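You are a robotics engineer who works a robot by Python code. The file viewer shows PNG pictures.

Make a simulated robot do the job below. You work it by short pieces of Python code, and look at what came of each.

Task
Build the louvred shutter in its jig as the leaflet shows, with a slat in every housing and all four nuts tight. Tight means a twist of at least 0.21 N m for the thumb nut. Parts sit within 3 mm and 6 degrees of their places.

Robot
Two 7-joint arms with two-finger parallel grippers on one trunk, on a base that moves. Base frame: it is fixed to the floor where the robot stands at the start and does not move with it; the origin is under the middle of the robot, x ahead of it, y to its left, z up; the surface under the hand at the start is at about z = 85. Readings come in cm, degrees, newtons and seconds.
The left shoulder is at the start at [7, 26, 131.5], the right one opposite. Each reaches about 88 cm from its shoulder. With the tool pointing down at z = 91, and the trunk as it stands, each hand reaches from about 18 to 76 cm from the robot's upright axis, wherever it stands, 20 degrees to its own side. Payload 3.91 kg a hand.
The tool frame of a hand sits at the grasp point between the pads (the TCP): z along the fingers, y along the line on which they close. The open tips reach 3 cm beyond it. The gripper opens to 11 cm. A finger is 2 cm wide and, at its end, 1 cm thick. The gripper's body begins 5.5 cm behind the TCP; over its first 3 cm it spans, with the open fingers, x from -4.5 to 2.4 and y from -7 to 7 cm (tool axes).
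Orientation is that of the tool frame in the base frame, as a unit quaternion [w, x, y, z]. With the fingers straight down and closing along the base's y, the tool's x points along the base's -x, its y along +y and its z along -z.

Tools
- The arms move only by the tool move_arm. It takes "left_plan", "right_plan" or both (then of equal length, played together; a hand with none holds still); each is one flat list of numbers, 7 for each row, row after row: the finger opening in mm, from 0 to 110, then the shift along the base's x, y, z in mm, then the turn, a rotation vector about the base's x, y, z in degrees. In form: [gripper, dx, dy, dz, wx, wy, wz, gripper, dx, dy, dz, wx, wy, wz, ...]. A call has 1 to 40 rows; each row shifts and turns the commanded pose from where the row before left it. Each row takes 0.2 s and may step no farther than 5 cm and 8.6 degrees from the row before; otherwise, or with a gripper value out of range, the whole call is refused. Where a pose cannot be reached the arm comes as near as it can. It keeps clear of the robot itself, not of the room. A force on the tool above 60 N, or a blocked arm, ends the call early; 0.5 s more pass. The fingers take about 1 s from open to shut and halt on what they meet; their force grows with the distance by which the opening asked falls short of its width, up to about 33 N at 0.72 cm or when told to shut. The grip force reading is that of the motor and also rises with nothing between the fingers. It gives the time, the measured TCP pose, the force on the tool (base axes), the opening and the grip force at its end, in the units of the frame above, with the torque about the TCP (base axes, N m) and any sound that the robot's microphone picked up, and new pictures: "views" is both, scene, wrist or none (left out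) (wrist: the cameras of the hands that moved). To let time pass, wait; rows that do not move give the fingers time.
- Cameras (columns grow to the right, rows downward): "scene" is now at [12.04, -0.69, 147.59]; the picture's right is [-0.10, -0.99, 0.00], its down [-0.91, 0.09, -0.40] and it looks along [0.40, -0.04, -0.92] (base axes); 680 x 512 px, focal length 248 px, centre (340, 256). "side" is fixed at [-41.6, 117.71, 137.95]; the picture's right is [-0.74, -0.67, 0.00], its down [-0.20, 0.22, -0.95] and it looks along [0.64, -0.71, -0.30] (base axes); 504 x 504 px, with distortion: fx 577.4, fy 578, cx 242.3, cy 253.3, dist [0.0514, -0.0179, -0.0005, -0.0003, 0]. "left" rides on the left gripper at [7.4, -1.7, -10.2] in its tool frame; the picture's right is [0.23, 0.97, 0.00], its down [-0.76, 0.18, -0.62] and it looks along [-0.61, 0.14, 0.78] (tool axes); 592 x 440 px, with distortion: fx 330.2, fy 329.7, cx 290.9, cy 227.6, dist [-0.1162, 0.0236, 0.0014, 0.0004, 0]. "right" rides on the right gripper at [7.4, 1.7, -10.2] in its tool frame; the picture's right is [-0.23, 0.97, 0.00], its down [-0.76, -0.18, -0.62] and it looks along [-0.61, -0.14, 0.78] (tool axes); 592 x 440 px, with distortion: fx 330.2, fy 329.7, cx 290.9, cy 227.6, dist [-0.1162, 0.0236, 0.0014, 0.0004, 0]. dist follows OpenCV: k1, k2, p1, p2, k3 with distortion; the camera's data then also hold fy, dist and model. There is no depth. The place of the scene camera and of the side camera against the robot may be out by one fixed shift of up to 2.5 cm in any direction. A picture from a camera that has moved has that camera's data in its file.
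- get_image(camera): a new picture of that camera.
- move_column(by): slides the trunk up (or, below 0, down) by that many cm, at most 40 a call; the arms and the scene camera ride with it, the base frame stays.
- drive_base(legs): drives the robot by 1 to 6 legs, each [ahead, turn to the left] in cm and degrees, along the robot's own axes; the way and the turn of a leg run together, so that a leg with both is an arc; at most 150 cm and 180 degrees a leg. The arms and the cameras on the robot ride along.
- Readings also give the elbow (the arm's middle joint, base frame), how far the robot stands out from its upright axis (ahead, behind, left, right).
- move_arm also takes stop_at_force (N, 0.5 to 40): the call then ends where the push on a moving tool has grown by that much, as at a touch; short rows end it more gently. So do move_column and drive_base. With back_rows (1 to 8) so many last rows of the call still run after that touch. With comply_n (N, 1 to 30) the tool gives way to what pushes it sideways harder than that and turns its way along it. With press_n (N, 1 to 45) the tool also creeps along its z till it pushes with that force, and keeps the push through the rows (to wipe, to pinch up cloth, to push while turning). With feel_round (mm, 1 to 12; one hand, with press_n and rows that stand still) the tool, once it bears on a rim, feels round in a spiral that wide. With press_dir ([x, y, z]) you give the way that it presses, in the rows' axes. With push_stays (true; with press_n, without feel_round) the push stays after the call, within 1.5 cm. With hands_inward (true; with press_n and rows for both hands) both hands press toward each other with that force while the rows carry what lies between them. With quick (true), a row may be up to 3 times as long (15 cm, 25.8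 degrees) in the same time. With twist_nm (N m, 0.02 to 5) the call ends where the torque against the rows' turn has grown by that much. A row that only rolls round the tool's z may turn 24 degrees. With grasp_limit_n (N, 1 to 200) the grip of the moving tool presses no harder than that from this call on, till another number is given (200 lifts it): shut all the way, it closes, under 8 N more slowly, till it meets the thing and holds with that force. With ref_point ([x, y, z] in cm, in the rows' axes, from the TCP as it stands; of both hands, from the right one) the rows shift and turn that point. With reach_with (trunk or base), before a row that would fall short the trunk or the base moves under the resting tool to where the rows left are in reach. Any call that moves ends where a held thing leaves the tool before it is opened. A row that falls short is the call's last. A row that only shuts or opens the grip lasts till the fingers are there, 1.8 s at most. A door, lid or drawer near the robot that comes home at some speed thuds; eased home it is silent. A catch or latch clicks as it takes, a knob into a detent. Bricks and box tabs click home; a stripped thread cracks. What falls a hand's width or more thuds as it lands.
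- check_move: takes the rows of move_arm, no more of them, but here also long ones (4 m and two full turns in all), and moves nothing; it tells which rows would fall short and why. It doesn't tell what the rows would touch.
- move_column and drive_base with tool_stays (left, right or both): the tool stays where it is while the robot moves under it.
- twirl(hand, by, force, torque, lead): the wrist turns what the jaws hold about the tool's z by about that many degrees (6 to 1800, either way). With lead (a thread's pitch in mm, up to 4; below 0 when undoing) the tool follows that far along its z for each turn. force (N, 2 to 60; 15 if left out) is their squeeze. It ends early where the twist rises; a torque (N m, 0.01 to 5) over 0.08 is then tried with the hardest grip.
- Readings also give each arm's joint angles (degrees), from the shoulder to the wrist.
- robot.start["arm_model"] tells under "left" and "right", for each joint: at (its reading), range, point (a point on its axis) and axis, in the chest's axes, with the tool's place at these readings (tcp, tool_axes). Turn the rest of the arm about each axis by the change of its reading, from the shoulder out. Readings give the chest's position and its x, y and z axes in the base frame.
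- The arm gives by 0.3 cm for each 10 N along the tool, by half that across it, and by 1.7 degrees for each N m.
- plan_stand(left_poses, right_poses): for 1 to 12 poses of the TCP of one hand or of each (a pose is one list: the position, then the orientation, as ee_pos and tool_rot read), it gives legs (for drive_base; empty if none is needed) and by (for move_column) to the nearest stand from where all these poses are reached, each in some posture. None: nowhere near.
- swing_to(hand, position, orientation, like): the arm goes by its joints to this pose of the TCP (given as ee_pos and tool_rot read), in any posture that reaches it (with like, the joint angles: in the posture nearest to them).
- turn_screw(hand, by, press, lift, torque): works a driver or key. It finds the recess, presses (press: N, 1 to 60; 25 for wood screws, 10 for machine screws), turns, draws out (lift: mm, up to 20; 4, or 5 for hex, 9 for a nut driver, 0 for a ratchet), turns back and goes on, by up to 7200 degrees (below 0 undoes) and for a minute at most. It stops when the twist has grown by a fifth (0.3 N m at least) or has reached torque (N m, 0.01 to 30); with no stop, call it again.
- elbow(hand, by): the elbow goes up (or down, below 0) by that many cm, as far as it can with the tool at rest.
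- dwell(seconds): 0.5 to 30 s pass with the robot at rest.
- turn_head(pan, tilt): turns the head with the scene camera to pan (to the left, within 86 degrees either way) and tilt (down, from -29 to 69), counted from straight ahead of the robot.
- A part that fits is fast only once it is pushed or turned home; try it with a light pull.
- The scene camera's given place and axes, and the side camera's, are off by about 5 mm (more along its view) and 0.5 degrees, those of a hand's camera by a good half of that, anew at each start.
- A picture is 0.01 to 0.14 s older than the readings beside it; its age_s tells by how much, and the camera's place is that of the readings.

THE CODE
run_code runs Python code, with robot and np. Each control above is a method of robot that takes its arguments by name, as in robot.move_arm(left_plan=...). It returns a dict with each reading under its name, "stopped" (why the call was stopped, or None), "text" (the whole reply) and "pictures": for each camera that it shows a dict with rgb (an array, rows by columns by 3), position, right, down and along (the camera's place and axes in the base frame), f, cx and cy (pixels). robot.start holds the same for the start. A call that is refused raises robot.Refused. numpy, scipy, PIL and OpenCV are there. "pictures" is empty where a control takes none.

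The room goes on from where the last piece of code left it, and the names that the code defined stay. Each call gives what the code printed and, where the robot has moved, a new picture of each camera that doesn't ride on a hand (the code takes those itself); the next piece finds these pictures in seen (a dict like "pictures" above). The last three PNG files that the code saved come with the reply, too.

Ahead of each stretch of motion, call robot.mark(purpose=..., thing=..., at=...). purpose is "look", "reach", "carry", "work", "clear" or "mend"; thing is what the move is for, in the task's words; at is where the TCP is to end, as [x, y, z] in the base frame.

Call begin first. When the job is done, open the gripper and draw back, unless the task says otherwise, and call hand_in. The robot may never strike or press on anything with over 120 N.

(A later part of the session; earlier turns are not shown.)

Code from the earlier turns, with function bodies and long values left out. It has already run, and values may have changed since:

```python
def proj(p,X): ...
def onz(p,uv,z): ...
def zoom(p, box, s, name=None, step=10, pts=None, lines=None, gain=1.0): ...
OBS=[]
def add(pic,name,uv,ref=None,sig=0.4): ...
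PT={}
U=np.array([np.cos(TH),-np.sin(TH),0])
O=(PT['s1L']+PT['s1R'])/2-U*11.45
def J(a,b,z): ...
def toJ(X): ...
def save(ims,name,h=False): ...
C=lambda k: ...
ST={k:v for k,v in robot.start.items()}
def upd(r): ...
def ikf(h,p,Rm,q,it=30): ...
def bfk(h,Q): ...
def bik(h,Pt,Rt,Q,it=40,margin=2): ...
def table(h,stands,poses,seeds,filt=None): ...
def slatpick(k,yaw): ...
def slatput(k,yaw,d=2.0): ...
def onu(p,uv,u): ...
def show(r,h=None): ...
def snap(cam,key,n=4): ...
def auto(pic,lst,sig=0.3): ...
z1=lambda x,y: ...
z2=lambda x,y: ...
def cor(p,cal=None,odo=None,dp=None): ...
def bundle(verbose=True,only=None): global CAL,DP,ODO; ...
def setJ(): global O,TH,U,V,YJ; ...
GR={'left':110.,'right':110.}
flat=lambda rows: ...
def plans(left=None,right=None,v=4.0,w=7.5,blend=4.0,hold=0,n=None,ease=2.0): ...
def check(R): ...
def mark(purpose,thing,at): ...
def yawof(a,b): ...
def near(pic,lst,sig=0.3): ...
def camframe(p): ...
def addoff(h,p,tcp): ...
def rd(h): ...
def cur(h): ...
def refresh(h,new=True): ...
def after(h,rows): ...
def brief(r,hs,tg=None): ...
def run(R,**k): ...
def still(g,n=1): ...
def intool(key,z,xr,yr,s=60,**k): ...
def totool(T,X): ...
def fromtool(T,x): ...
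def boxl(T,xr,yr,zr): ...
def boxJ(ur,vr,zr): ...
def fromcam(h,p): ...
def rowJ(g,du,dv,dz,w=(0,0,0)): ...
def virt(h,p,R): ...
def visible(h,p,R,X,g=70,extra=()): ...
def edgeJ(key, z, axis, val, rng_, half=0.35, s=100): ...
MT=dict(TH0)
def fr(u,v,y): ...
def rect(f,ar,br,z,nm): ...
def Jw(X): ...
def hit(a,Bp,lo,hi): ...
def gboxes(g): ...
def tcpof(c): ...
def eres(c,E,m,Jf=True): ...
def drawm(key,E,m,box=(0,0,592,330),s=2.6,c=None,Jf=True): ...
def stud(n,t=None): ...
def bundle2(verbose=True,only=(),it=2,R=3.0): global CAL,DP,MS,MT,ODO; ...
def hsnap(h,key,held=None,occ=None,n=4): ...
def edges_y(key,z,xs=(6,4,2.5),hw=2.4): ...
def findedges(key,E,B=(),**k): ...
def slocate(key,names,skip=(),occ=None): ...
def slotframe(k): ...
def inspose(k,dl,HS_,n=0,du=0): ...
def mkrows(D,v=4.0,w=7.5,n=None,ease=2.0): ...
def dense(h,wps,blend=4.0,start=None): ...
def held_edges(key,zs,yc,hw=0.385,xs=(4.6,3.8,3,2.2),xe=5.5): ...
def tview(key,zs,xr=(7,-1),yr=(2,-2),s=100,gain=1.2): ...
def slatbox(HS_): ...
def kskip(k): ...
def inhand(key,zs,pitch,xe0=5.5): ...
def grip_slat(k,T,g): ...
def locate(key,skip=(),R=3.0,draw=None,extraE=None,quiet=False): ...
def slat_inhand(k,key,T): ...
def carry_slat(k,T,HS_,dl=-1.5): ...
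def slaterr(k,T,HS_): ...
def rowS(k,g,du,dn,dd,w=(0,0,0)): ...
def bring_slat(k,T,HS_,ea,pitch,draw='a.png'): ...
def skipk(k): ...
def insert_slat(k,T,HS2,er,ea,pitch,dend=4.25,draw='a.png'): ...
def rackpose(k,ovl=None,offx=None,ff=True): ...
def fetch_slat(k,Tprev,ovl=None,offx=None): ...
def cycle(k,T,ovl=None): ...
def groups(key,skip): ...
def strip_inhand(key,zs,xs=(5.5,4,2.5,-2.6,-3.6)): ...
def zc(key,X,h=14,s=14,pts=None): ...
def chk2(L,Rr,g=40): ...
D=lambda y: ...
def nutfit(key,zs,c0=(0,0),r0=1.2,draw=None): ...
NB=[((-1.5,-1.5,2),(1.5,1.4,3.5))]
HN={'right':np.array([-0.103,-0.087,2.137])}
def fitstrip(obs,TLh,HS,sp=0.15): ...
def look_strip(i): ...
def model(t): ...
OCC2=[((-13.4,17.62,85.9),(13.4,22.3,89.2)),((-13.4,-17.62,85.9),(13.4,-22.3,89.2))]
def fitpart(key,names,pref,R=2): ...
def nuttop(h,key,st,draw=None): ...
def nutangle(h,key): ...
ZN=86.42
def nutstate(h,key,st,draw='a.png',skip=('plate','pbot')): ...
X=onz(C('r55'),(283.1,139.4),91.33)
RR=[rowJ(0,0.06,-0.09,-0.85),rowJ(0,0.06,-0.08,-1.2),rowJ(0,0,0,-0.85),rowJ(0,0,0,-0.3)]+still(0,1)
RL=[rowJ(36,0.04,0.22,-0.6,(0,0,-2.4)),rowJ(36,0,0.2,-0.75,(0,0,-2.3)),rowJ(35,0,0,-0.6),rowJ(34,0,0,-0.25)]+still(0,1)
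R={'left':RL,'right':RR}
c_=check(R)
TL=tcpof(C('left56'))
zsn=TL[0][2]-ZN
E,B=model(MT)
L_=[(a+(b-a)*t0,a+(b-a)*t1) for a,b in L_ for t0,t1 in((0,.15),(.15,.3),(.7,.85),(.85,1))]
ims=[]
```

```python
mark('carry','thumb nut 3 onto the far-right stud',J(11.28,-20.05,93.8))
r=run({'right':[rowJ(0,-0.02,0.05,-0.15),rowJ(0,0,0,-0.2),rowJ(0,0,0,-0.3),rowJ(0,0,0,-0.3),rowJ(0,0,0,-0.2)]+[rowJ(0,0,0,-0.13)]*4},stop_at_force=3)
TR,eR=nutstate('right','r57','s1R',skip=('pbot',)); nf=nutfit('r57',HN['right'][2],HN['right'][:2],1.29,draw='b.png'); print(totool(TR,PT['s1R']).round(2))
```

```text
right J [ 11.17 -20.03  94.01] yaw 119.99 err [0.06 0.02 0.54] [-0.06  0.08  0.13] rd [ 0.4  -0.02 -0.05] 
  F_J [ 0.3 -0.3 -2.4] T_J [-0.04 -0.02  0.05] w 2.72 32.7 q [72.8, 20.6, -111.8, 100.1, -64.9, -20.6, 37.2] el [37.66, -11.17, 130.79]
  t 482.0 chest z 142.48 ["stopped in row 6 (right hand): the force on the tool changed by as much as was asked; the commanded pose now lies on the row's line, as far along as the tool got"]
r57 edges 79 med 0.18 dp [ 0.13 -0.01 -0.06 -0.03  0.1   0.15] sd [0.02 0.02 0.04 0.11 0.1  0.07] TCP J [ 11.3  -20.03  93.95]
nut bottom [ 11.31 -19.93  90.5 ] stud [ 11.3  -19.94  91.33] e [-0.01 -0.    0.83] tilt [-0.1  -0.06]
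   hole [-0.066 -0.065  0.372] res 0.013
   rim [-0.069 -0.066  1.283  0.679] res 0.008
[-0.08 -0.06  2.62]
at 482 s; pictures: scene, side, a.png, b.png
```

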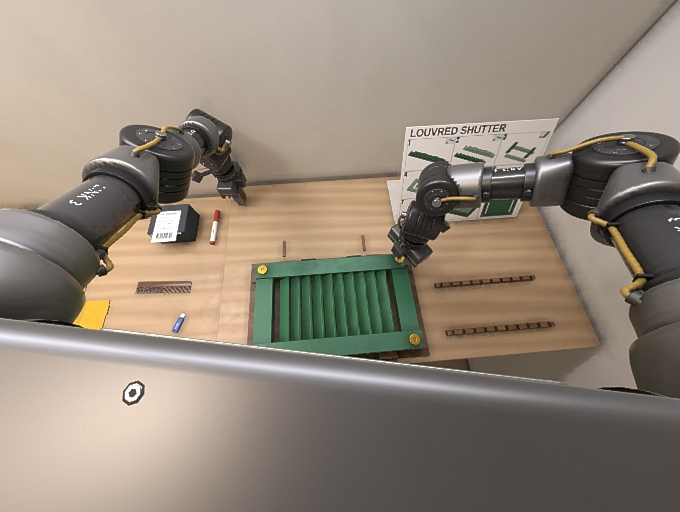

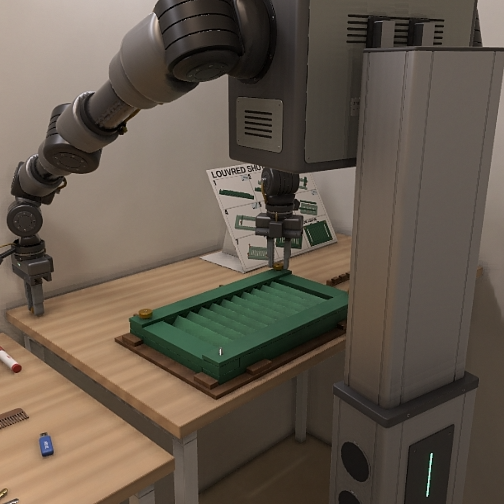

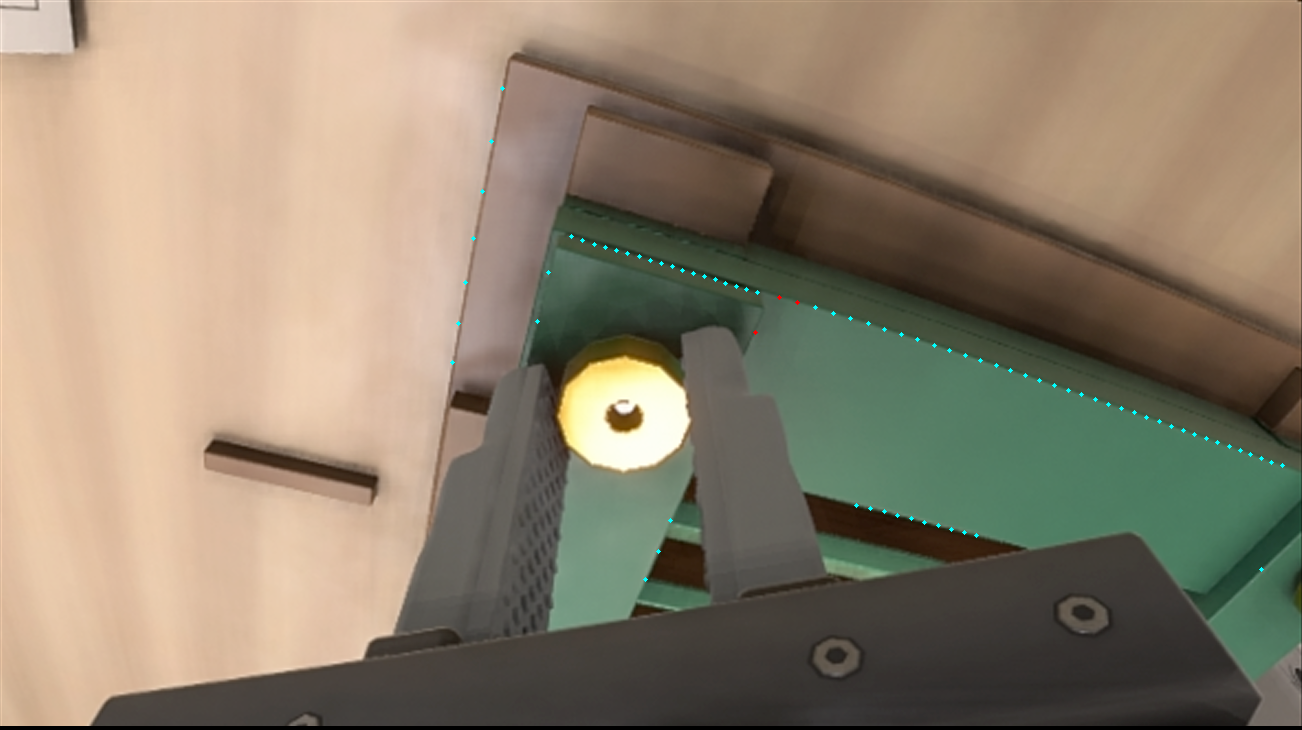

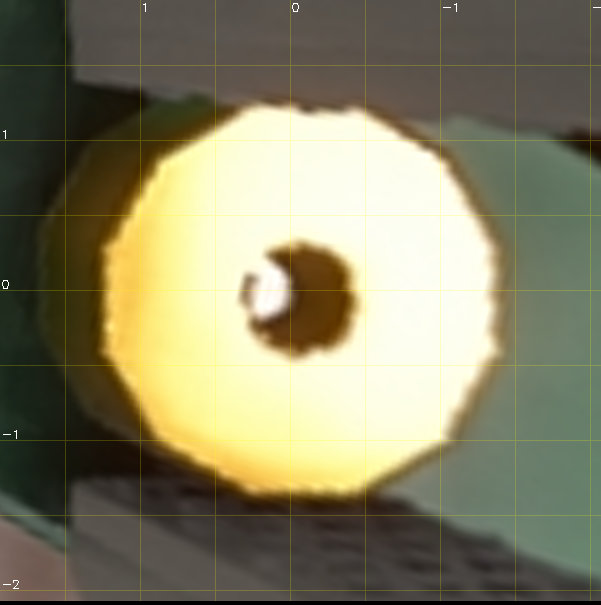

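```python
mark('work','screw thumb nut 3 down on the far-right stud',J(11.28,-20.03,93.45))
def twirl_tight(h,calls=3):
    tot=0
    for i in range(calls):
        r=upd(robot.twirl(hand=h,by=1800,force=15,torque=0.33,lead=1.0)); refresh(h); brief(r,[h]); GR[h]=r[h+'_gripper_width']*10
        tot+=float(r['text'].split('fingers rolled:')[1].split()[0])
        if 'stopped' in r['text'].split('fingers rolled:')[1] or r['stopped'] or tot>1700: break
    print('total',tot); return r
r=twirl_tight('right',2)
hsnap('right','r58',NB,OCC2); TR=locate('r58',skip=('pbot',),R=4,draw='a.png'); nutangle('right','r58'); print(totool(TR,PT['s1R']).round(2))
save([tview('r58',TR[0][2]-91.32,(2,-2),(2,-2),150,1.0)],'b.png')
```

```text
right J [ 11.25 -20.02  93.72] yaw -0.65  
  F_J [ 0.4 -0.1  0.5] T_J [-0.03 -0.    0.03] w 4.21 0.0 q [57.7, 22.8, -86.6, 96.8, -83.7, -30.8, 151.2] el [33.74, -11.88, 123.11]
  t 541.1 chest z 142.28 ['left_mean force: [-0.12, -0.06, -0.11]', 'right_mean force: [-0.27, 0.21, -0.17]', 'fingers rolled: 1020.0', 'strokes: 7']
right J [ 11.25 -19.9   93.59] yaw -0.51  
  F_J [-0.1  0.2  0.2] T_J [ 0.01  0.   -0.01] w 4.26 0.0 q [57.1, 23.0, -85.9, 96.7, -83.7, -30.7, 150.5] el [33.26, -11.71, 122.91]
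  t 601.1 chest z 142.33 ['left_mean force: [0.01, 0.05, 0.19]', 'right_mean force: [-0.15, 0.05, 0.09]', 'fingers rolled: 740.0', 'strokes: 7']
total 1760.0
r58 edges 58 med 0.16 dp [-0.05  0.04 -0.07  0.01  0.    0.15] sd [0.02 0.01 0.03 0.09 0.1  0.09] TCP J [ 11.19 -19.86  93.52]
   hole [-0.064 -0.059  0.199] res 0.006
   rim [-0.101 -0.071  1.355 -7.159] res 0.005
  nut angle 6.8 hand yaw -0.4
[-0.12 -0.09  2.19]
at 601 s; pictures: scene, side, a.png, b.png
```

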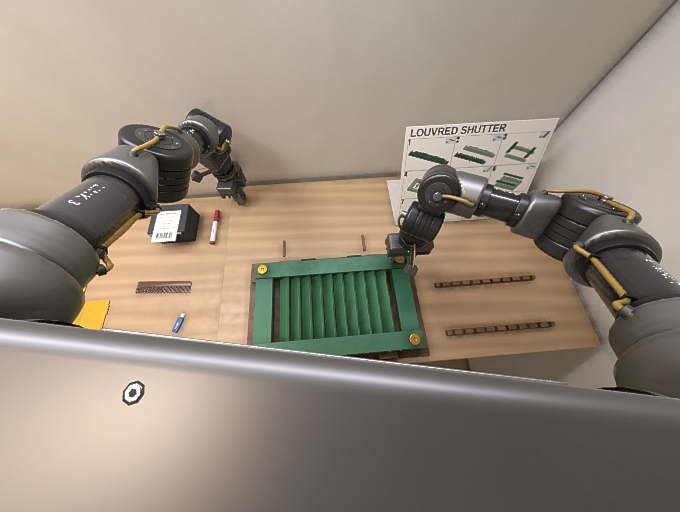

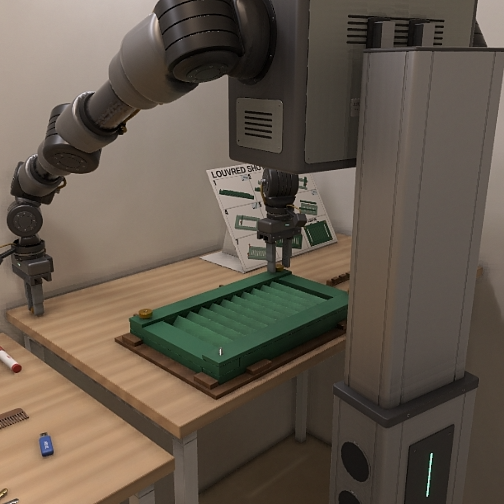

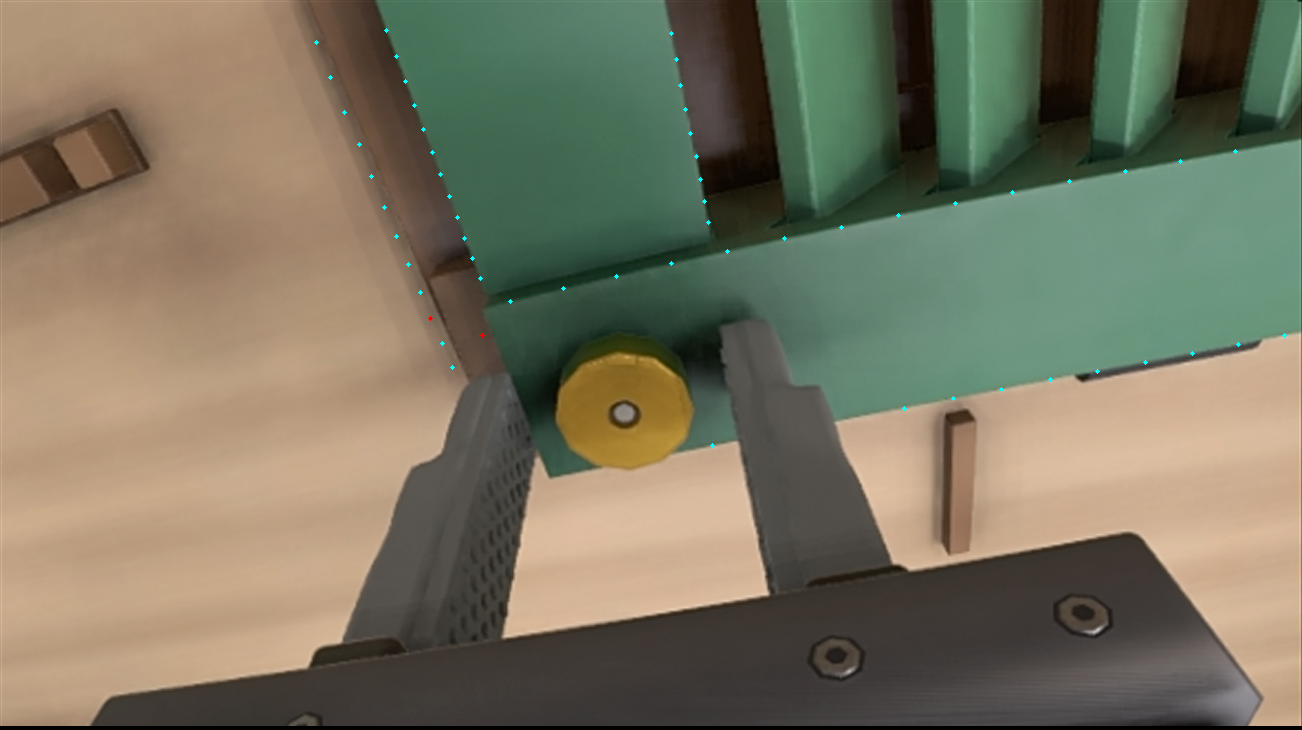

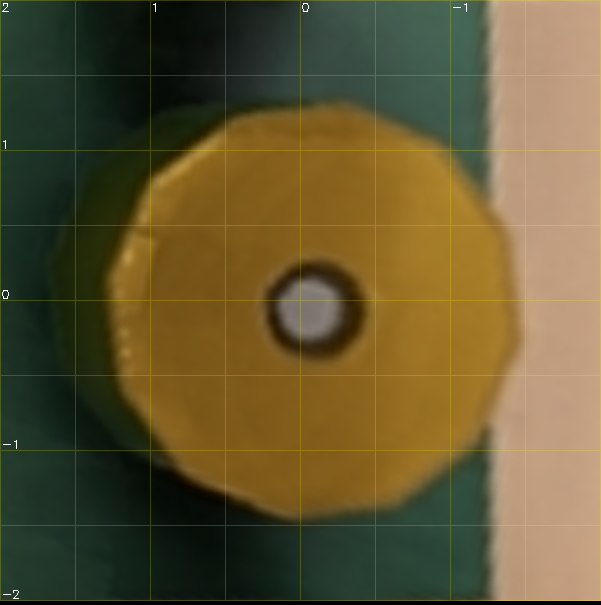

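```python
r=upd(robot.twirl(hand='right',by=720,force=15,torque=0.33,lead=1.0)); refresh('right'); brief(r,['right']); GR['right']=r['right_gripper_width']*10
hsnap('right','r59',NB,OCC2); TR=locate('r59',skip=('pbot',),R=4,draw='a.png'); nutangle('right','r59'); print(totool(TR,PT['s1R']).round(2))
save([tview('r59',TR[0][2]-91.32,(2,-2),(2,-2),150,1.0)],'b.png')
```

```text
right J [ 11.17 -19.96  93.6 ] yaw -4.69  
  F_J [-0.4  0.6 -0.1] T_J [-0.    0.01  0.01] w 4.05 0.2 q [56.7, 23.2, -85.3, 97.1, -83.9, -31.4, 154.6] el [32.88, -11.94, 122.9]
  t 662.1 chest z 142.48 ['left_mean force: [0.12, -0.14, -0.11]', 'right_mean force: [0.26, -0.25, 0.0]', 'fingers rolled: 720.0', 'strokes: 6']
r59 edges 54 med 0.19 dp [ 0.04  0.1  -0.02  0.04 -0.05  0.14] sd [0.02 0.01 0.03 0.1  0.11 0.09] TCP J [ 11.21 -19.86  93.58]
   hole [-0.026 -0.071  0.203] res 0.005
   rim [-0.062 -0.081  1.35  -5.057] res 0.007
  nut angle 0.5 hand yaw -4.5
[-0.09 -0.08  2.25]
at 662 s; pictures: scene, side, a.png, b.png
```

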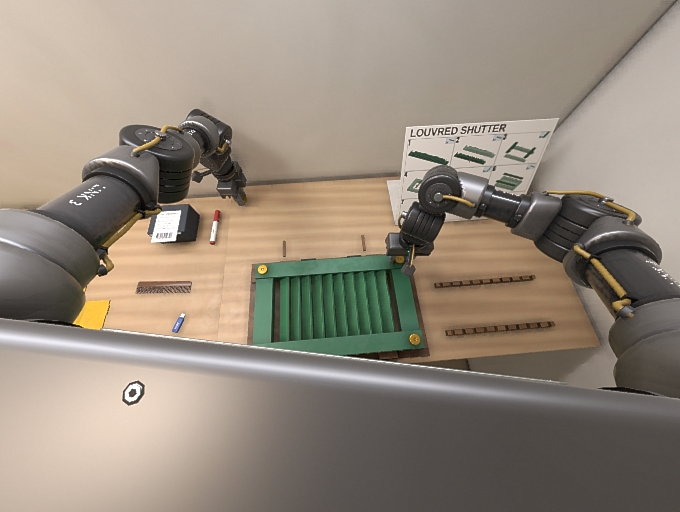

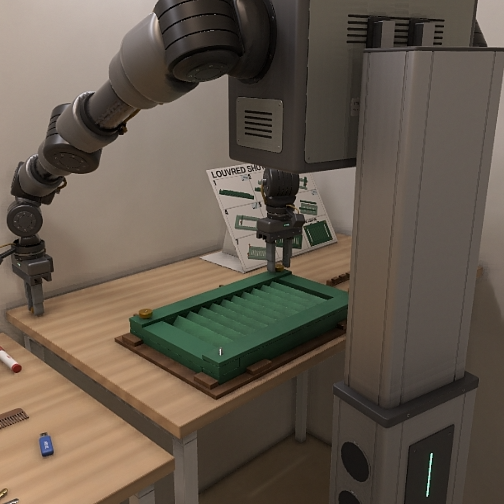

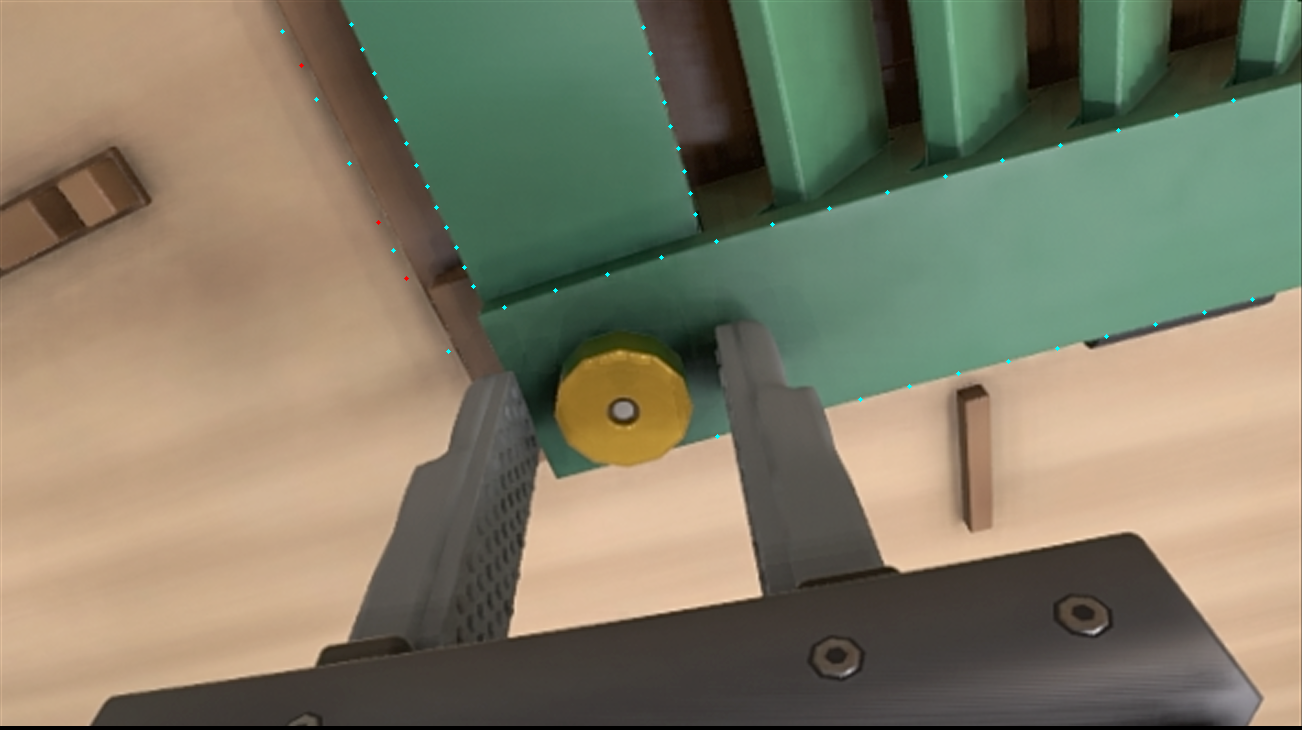

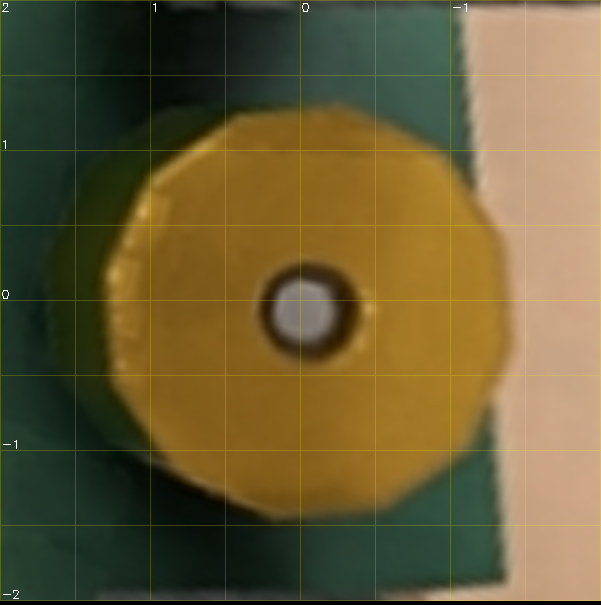

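```python
print(r['text'].split('stops so far')[-1])
mark('work','tighten thumb nut 3',cur('right')[0])
r=run({'right':still(0,1)+[[0,0,0,0,0,0,-1.0]]*14},twist_nm=0.3)
print(r['text'].split('stops so far')[-1], r['right_wrist_torque'])
hsnap('right','r60',NB,OCC2); TR=locate('r60',skip=('pbot',),R=4,draw='a.png'); nutangle('right','r60')
```

```text
: 1
fingers rolled: 720.0
strokes: 6
right J [ 11.22 -19.83  93.68] yaw -7.63 err [0.05 0.13 0.08] [-0.08 -0.06 11.06] rd [ 0.03 -0.12  0.02] 
  F_J [-0.9  0.4 -0.3] T_J [-0.01  0.04 -0.04] w 2.53 33.1 q [59.9, 23.2, -90.7, 97.7, -80.0, -29.1, 158.7] el [34.02, -11.96, 124.18]
  t 664.2 chest z 142.42 ['stopped in row 5 (right hand): the torque grew by the amount asked; the commanded pose is now the measured one']
: 1
stopped in row 5 (right hand): the torque grew by the amount asked; the commanded pose is now the measured one [-0.01, 0.04, -0.04]
r60 edges 58 med 0.3 dp [ 0.05 -0.08 -0.17  0.73 -0.03  0.45] sd [0.02 0.02 0.03 0.16 0.11 0.12] TCP J [ 11.27 -19.91  93.52]
   hole [ 0.049 -0.054  0.2  ] res 0.004
   rim [ 0.01  -0.06   1.336 -7.292] res 0.015
  nut angle 0.1 hand yaw -7.2
at 664 s; pictures: scene, side, a.png
```

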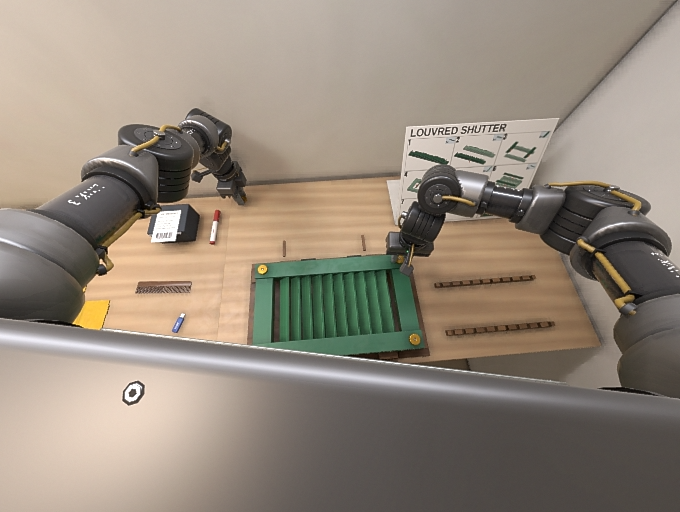

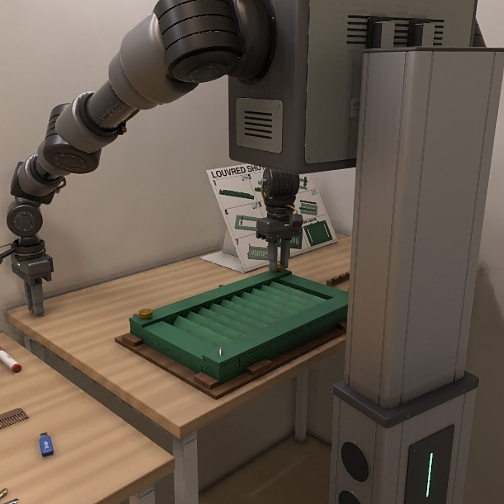

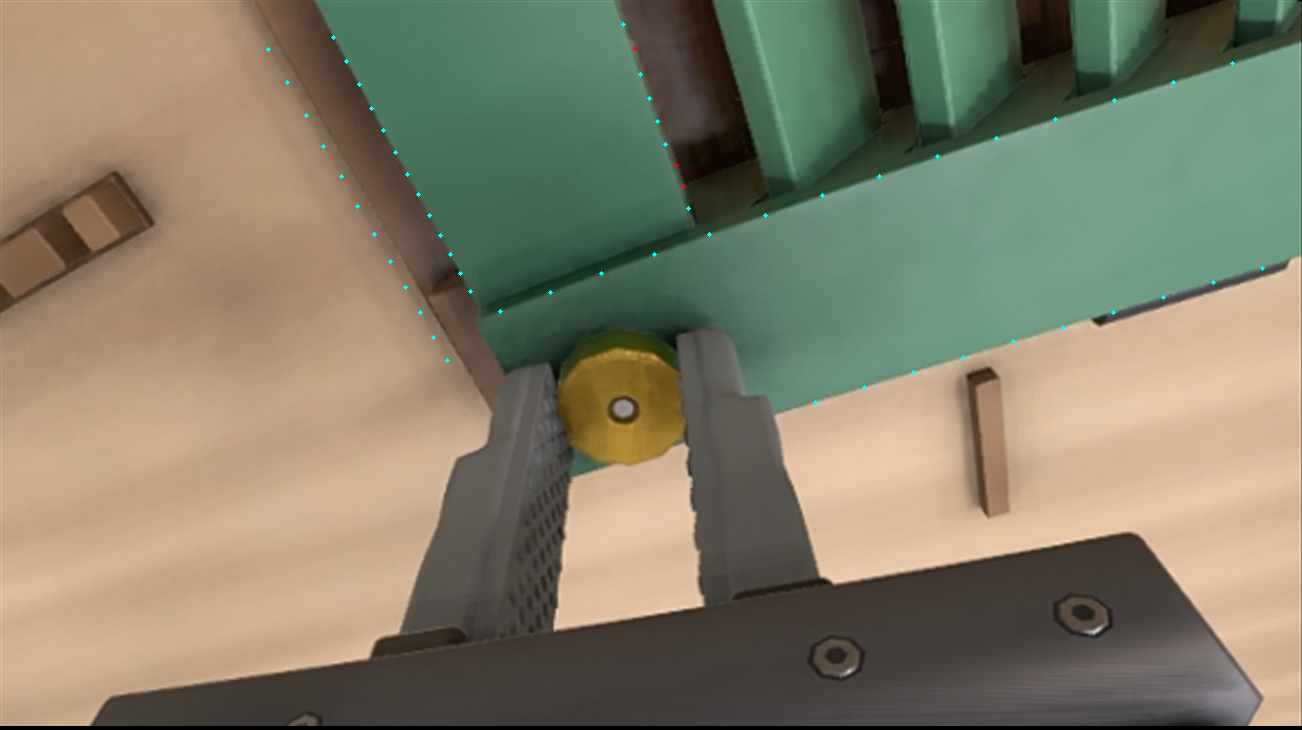

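```python
refresh('right',False); refresh('left',False); pR,R0=cur('right'); pL,RL0=cur('left'); GR['right']=45; GR['left']=0
hd=np.radians(ST['robot x, y, heading'][2]); BACK=16; sh=-BACK*np.array([np.cos(hd),np.sin(hd),0]); print(toJ(O+sh))
PT['s3L']=J(-11.2,20.06,91.33); Rn=D(-90); hovL=PT['s3L']-Rn.apply([HN['left'][0],HN['left'][1],0]); hovL[2]=98.4; pre=hovL-sh; print(toJ(pre))
WL=[(pL+[0,0,1.5],RL0,0,1.2),(pL+[0,0,10]-2*U,RL0,0),(pre,Rn,0)]
RL=plans(left=WL,v=4,blend=[.3,6])['left']
WR=[(pR+[0,0,1.2],R0,45,1.2),(pR+[0,0,6],R0,55),(J(12,-36,105),D(30),70)]
RR=still(45,3)+plans(right=WR,v=3,blend=[.3,4],n=len(RL)-3)['right']; RL+=still(0,len(RR)-len(RL))
R={'left':RL,'right':RR}; c_=check(R); assert 'every row' in c_['text']
print(chk2([(pL+[0,0,10],RL0),(pre,Rn),(pre-[0,0,5.2],Rn)],[(J(12,-36,105),D(30))]))
mark('carry','thumb nut 4 to the near-left stud (left hand); right hand lets go and draws back',hovL-[0,0,4.5])
r=run(R); assert r['stopped'] is None
```

```text
[-15.72430638   2.95739564   0.        ]
[ 4.56930638 17.38560436 98.4       ]
15 rows: every row is in reach
every row is in reach
left J [ 4.69 17.5  98.38] yaw -90.01 err [ 0.12  0.11 -0.02] [-0.08  0.26 -0.01] rd [ 0.02 -0.05  0.17] 
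  F_J [-0.1 -0.3 -0.7] T_J [ 0.01 -0.02  0.  ] w 2.51 33.3 q [75.2, 25.8, -120.1, 133.5, -71.0, -34.4, 116.1] el [55.92, 63.04, 131.52]
right J [ 11.86 -35.96 105.21] yaw 30.18 err [-0.14  0.04  0.21] [0.14 0.04 0.18] rd [ 0.13 -0.16  0.04] 
  F_J [-0.  -1.   0.3] T_J [ 0.01 -0.01 -0.01] w 7.02 0.0 q [87.7, 44.2, -109.6, 109.7, -70.5, -8.5, 113.2] el [28.85, -23.1, 139.82]
  t 668.1 chest z 142.22 []
at 668 s; pictures: scene, side
```

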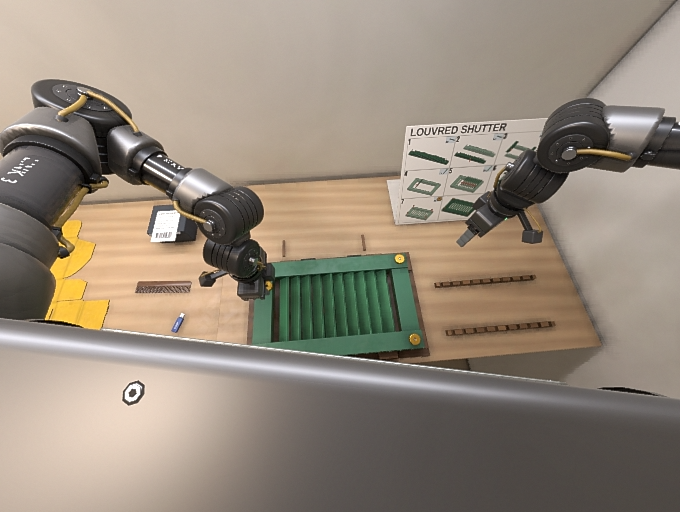

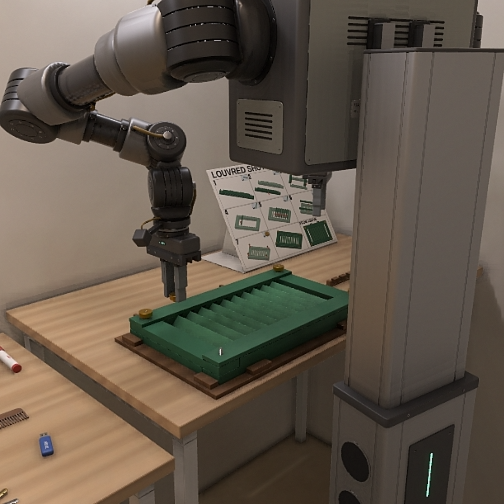

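```python
print(onz(C('side0'),(173,457),85).round(1),onz(C('side0'),(180,427),85).round(1))
r=upd(robot.drive_base(legs=[[-BACK,0]])); refresh('left'); refresh('right'); brief(r,['left','right']); print(r['robot x, y, heading'],r['stopped'])
hsnap('left','left61',NB,OCC2)
save([zoom(C('left61'),(0,0,592,330),2,None,20,pts=[PT['s3L']])],'a.png')
uv=proj(C('left61'),PT['s3L']); print(uv); u_,v_=uv.round().astype(int)
save([zoom(C('left61'),(u_-30,v_-30,u_+30,v_+30),14,None,5,pts=[PT['s3L']],gain=1.3)],'b.png')
```

```text
[14.1 70.3 85. ] [18.8 64.7 85. ]
left J [-10.8   20.19  98.25] yaw -90.18  
  F_J [0.4 0.5 0.1] T_J [0.01 0.   0.03] w 2.51 32.9 q [75.1, 25.6, -120.1, 133.5, -71.1, -34.7, 116.3] el [40.41, 66.74, 131.33]
right J [ -3.7  -33.   105.11] yaw 30.11  
  F_J [ 0.4 -0.1 -0.3] T_J [-0.    0.04 -0.01] w 7.02 0.0 q [87.6, 44.2, -109.6, 109.8, -70.5, -8.6, 113.3] el [13.23, -19.17, 139.94]
  t 669.7 chest z 142.15 []
[-8.69, 38.29, -14.7] None
[286.87310423 150.2673139 ]
at 670 s; pictures: scene, side, a.png, b.png
```

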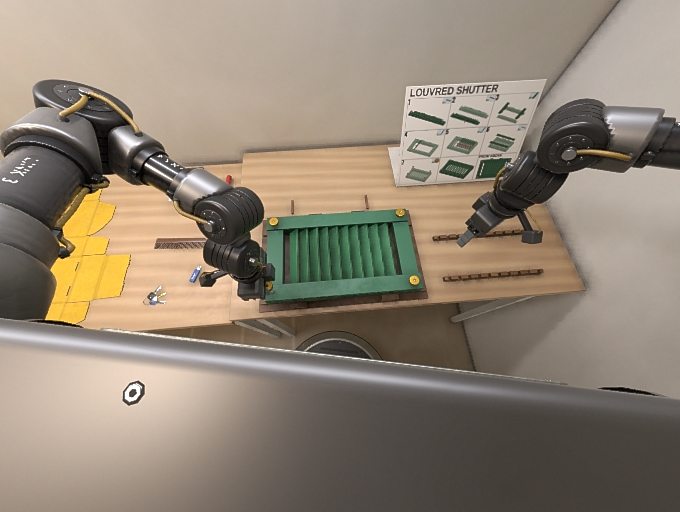

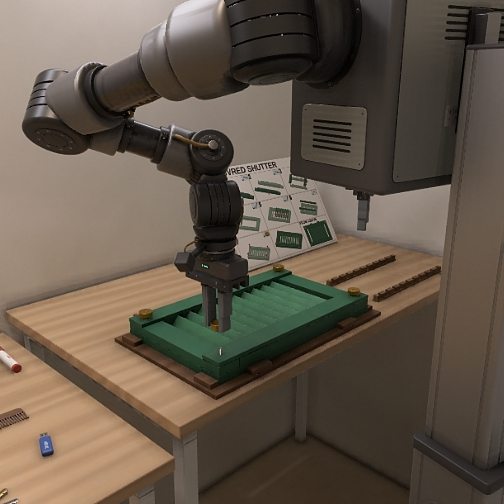

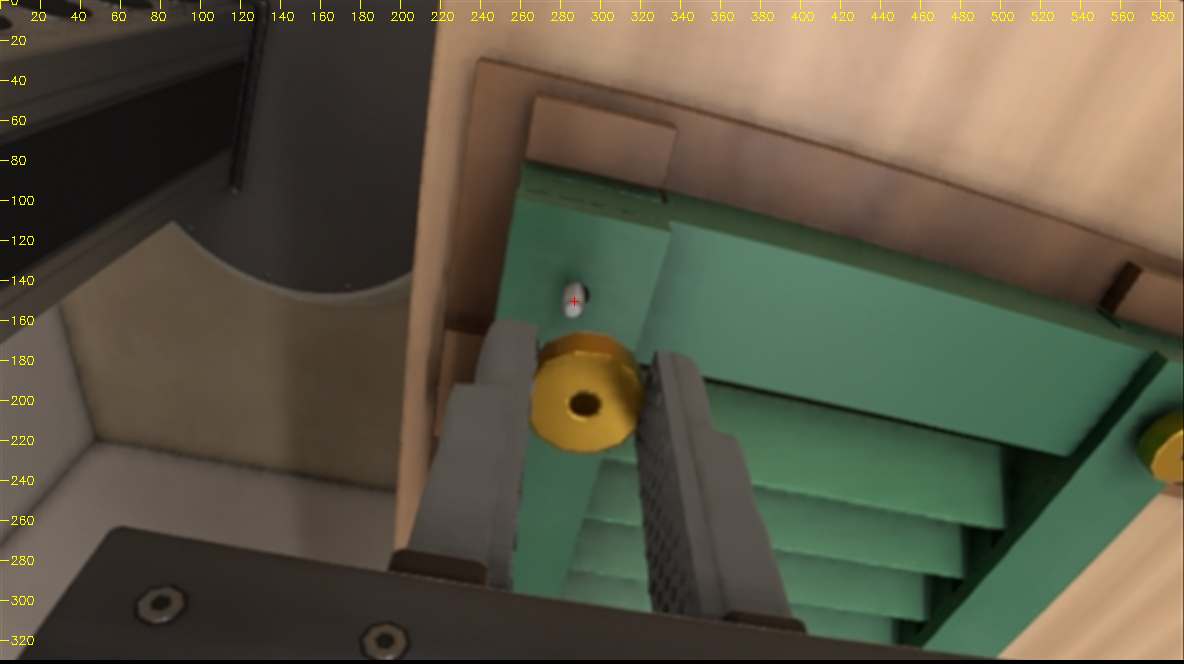

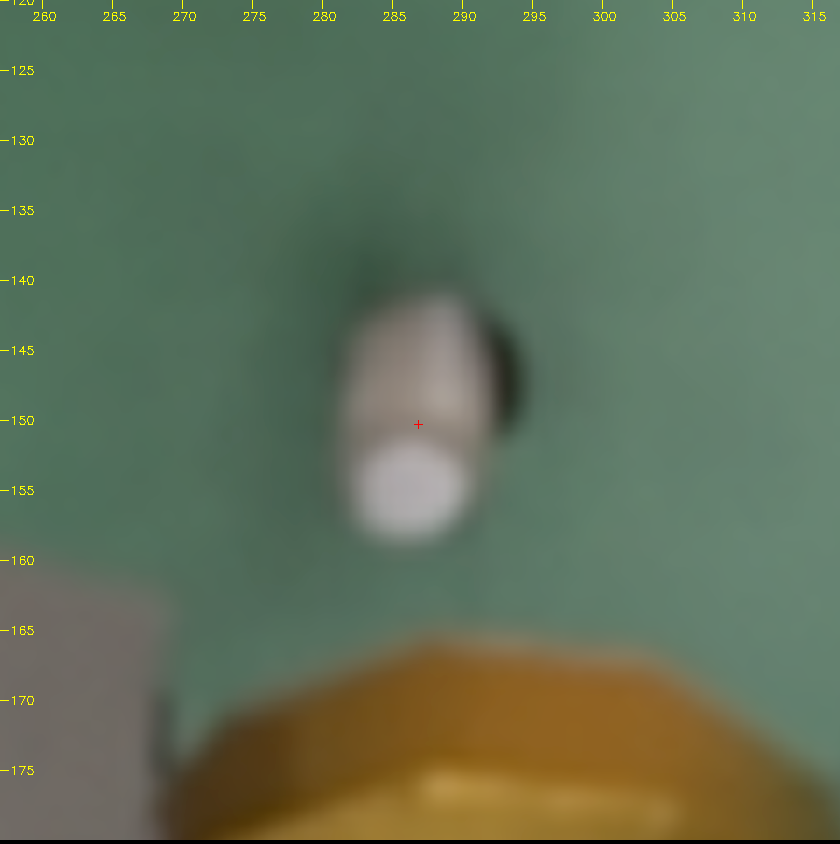

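```python
PSIG=np.array([.25,.25,.1,.11,.11,.3])
MT.update(Tu=-11.23,Ty=-0.05)
add('left61','s3L',(286.2,154.9),None,0.25)
TL=locate('left61',skip=('pbot',),R=3,draw='a.png'); print(proj(C('left61'),PT['s3L']))
fitpart('left61',['Tu','Tv','Ty'],'T'); fitpart('left61',['Lv','Ly'],'L')
nf=nutfit('left61',2.09,(-0.28,-0.05),1.33); HN['left']=np.array([*(nf['hole'][:2]+nf['rim'][:2])/2,2.09])
X=onz(C('left61'),(286.2,154.9),91.33); nb=fromtool(TL,HN['left']+[0,0,1.38]); eL=toJ(X)-toJ(nb); print('nut bottom',toJ(nb).round(2),'stud',toJ(X).round(2),eL.round(2),'tilt',np.degrees(toJ(TL[1].apply([0,0,1])+O)[:2]).round(2))
```

```text
left61 edges 120 med 0.22 dp [-0.13  0.22  0.03 -0.06 -0.01 -0.06] sd [0.02 0.02 0.04 0.11 0.09 0.07] TCP J [-10.94  20.41  98.28]
[288.541517   153.82158639]
{'Tu': np.float64(-11.21), 'Tv': np.float64(0.032), 'Ty': np.float64(0.022)} 0.16
{'Lv': np.float64(19.963), 'Ly': np.float64(-0.233)} 0.16
   hole [-0.263 -0.03   0.338] res 0.009
   rim [-0.248 -0.041  1.306 -5.757] res 0.014
nut bottom [-10.99  20.13  94.81] stud [-11.31  19.97  91.33] [-0.33 -0.16 -3.48] tilt [-0.22 -0.33]
at 670 s; pictures: a.png
```

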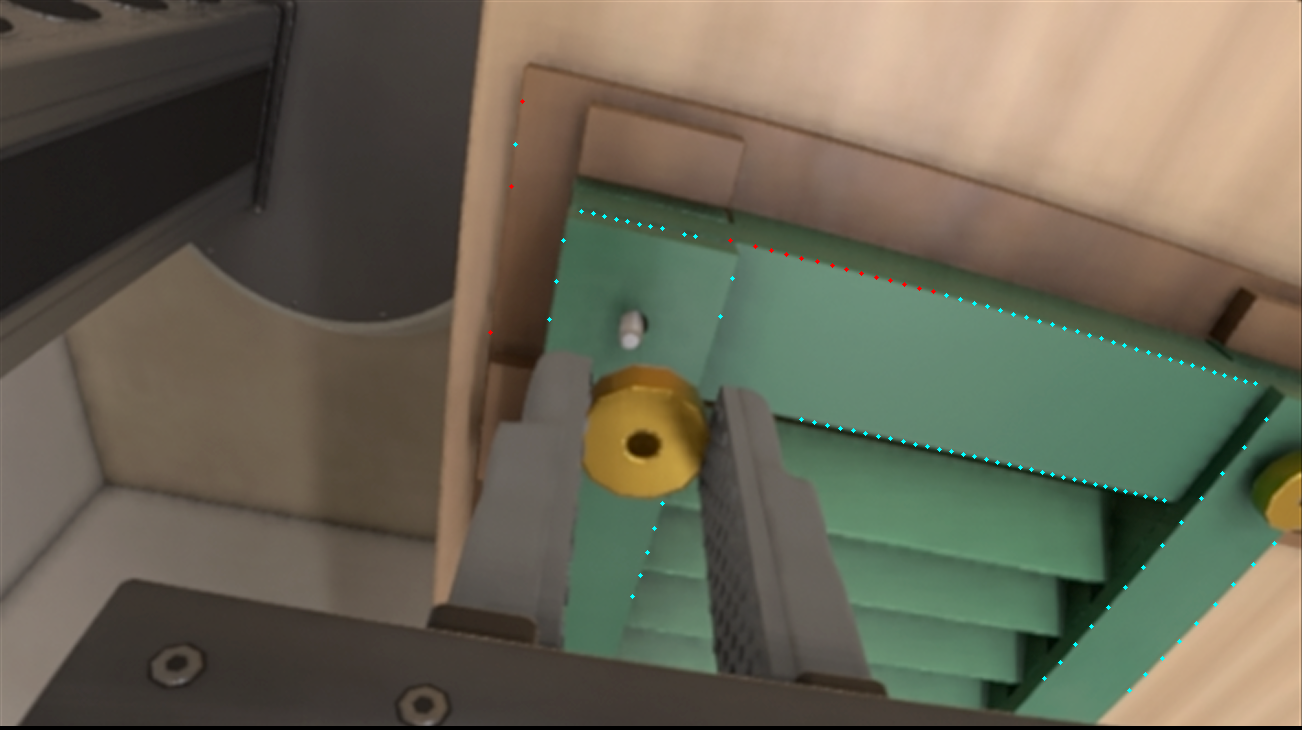

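```python
model_b=model
def model(t):
    E,B=model_b(t); return [(('end' if n in('Stop','Ttop') and abs(a[1]-b[1])<1 else n),a,b) for n,a,b in E],B
OBS[:]=[o for o in OBS if o[0]!='left61']; SK3=('pbot','end','plate')
TL=locate('left61',skip=SK3,R=2.5); X=onz(C('left61'),(286.2,154.9),91.33); nb=fromtool(TL,HN['left']+[0,0,1.38]); eL=toJ(X)-toJ(nb); print(toJ(X).round(2),eL.round(2)); PT['s3L']=X
mark('carry','thumb nut 4 onto the near-left stud',J(-11.25,20.25,93.8))
a,b=eL[:2]*0.45
r=run({'left':[rowJ(0,a,b,-0.8),rowJ(0,a,b,-1.15),rowJ(0,0,0,-0.85),rowJ(0,0,0,-0.3)]})
TL,eL=nutstate('left','left62','s3L',skip=SK3)
```

```text
left61 edges 105 med 0.07 dp [-0.13  0.2   0.01 -0.03 -0.06 -0.02] sd [0.02 0.03 0.04 0.1  0.1  0.1 ] TCP J [-10.94  20.39  98.26]
[-11.31  19.96  91.33] [-0.33 -0.15 -3.46]
left J [-11.28  20.14  95.28] yaw -90.12 err [-0.19  0.08  0.13] [ 0.07 -0.25  0.07] rd [-0.12  0.13  0.02] 
  F_J [-0.1 -0.   0.2] T_J [-0.    0.01 -0.02] w 2.51 33.2 q [70.5, 26.0, -120.3, 128.5, -68.7, -37.6, 110.8] el [39.39, 67.33, 129.23]
  t 670.9 chest z 142.24 []
left62 edges 85 med 0.12 dp [-0.04  0.08 -0.13 -0.    0.06 -0.02] sd [0.01 0.03 0.04 0.1  0.1  0.1 ] TCP J [-11.33  20.22  95.14]
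nut bottom [-11.36  19.95  91.68] stud [-11.31  19.96  91.33] e [ 0.05  0.01 -0.35] tilt [-0.03 -0.2 ]
at 671 s; pictures: scene, side, a.png
```

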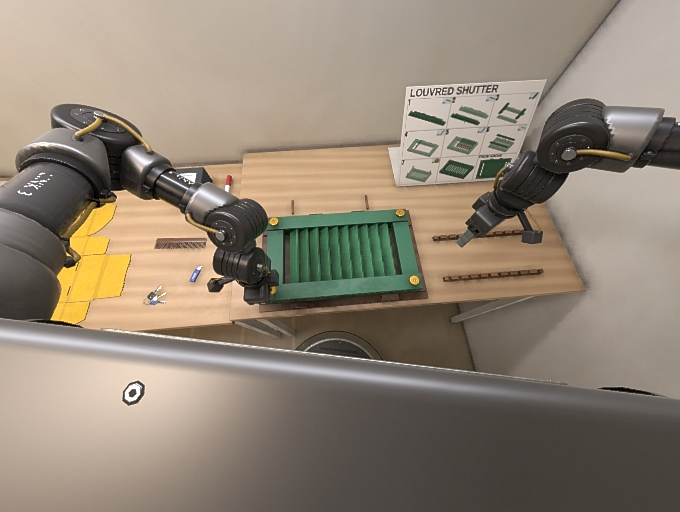

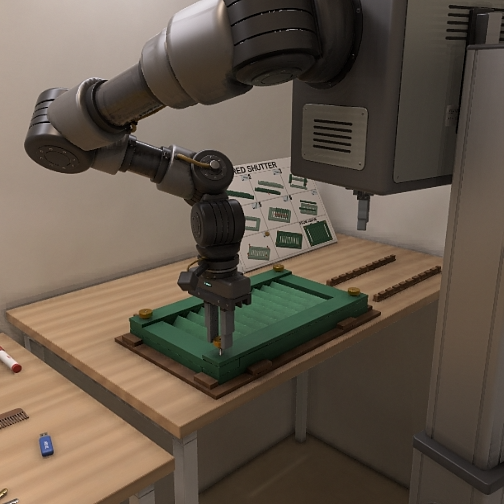

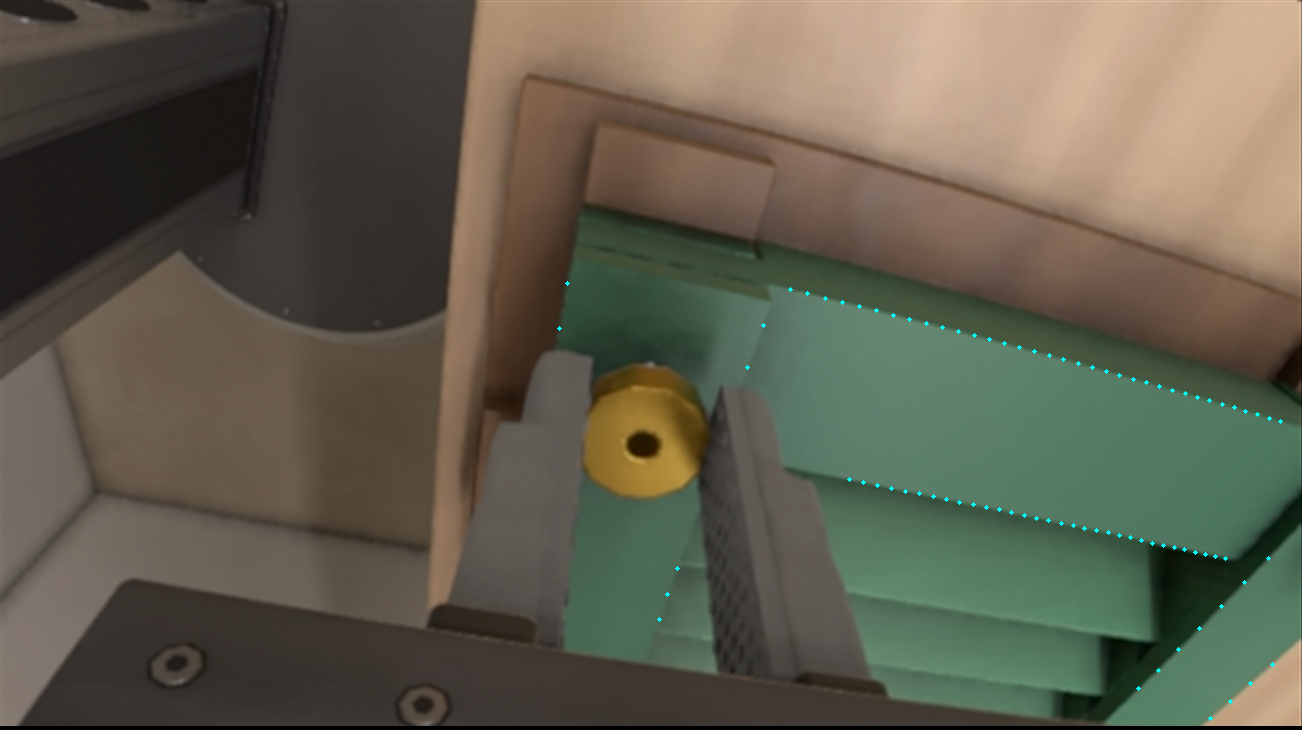

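```python
r=run({'left':[rowJ(0,0,0,-0.15),rowJ(0,0,0,-0.2),rowJ(0,0,0,-0.3),rowJ(0,0,0,-0.3),rowJ(0,0,0,-0.2)]+[rowJ(0,0,0,-0.13)]*4},stop_at_force=3)
TL,eL=nutstate('left','left63','s3L',skip=SK3); nf=nutfit('left63',HN['left'][2],HN['left'][:2],1.33,draw='b.png'); print(totool(TL,PT['s3L']).round(2))
```

```text
left J [-11.27  20.17  94.87] yaw -90.11 err [0.01 0.04 1.27] [0.02 0.03 0.01] rd [-0.15  0.12  0.16] 
  F_J [-1.2  0.5  1.1] T_J [-0.01  0.03  0.05] w 2.51 33.1 q [69.9, 26.1, -120.2, 127.7, -68.3, -37.8, 109.8] el [39.57, 67.49, 128.89]
  t 672.3 chest z 142.23 ["stopped in row 4 (left hand): the force on the tool changed by as much as was asked; the commanded pose now lies on the row's line, as far along as the tool got"]
left63 edges 81 med 0.12 dp [-0.13 -0.01 -0.07 -0.    0.05 -0.12] sd [0.02 0.03 0.04 0.1  0.09 0.1 ] TCP J [-11.4   20.15  94.8 ]
nut bottom [-11.44  19.89  91.33] stud [-11.31  19.96  91.33] e [ 0.13  0.08 -0.  ] tilt [-0.06 -0.18]
   hole [-0.268 -0.031  0.335] res 0.01
   rim [-0.251 -0.042  1.309 -5.384] res 0.013
[-0.18  0.09  3.47]
at 672 s; pictures: scene, side, a.png, b.png
```

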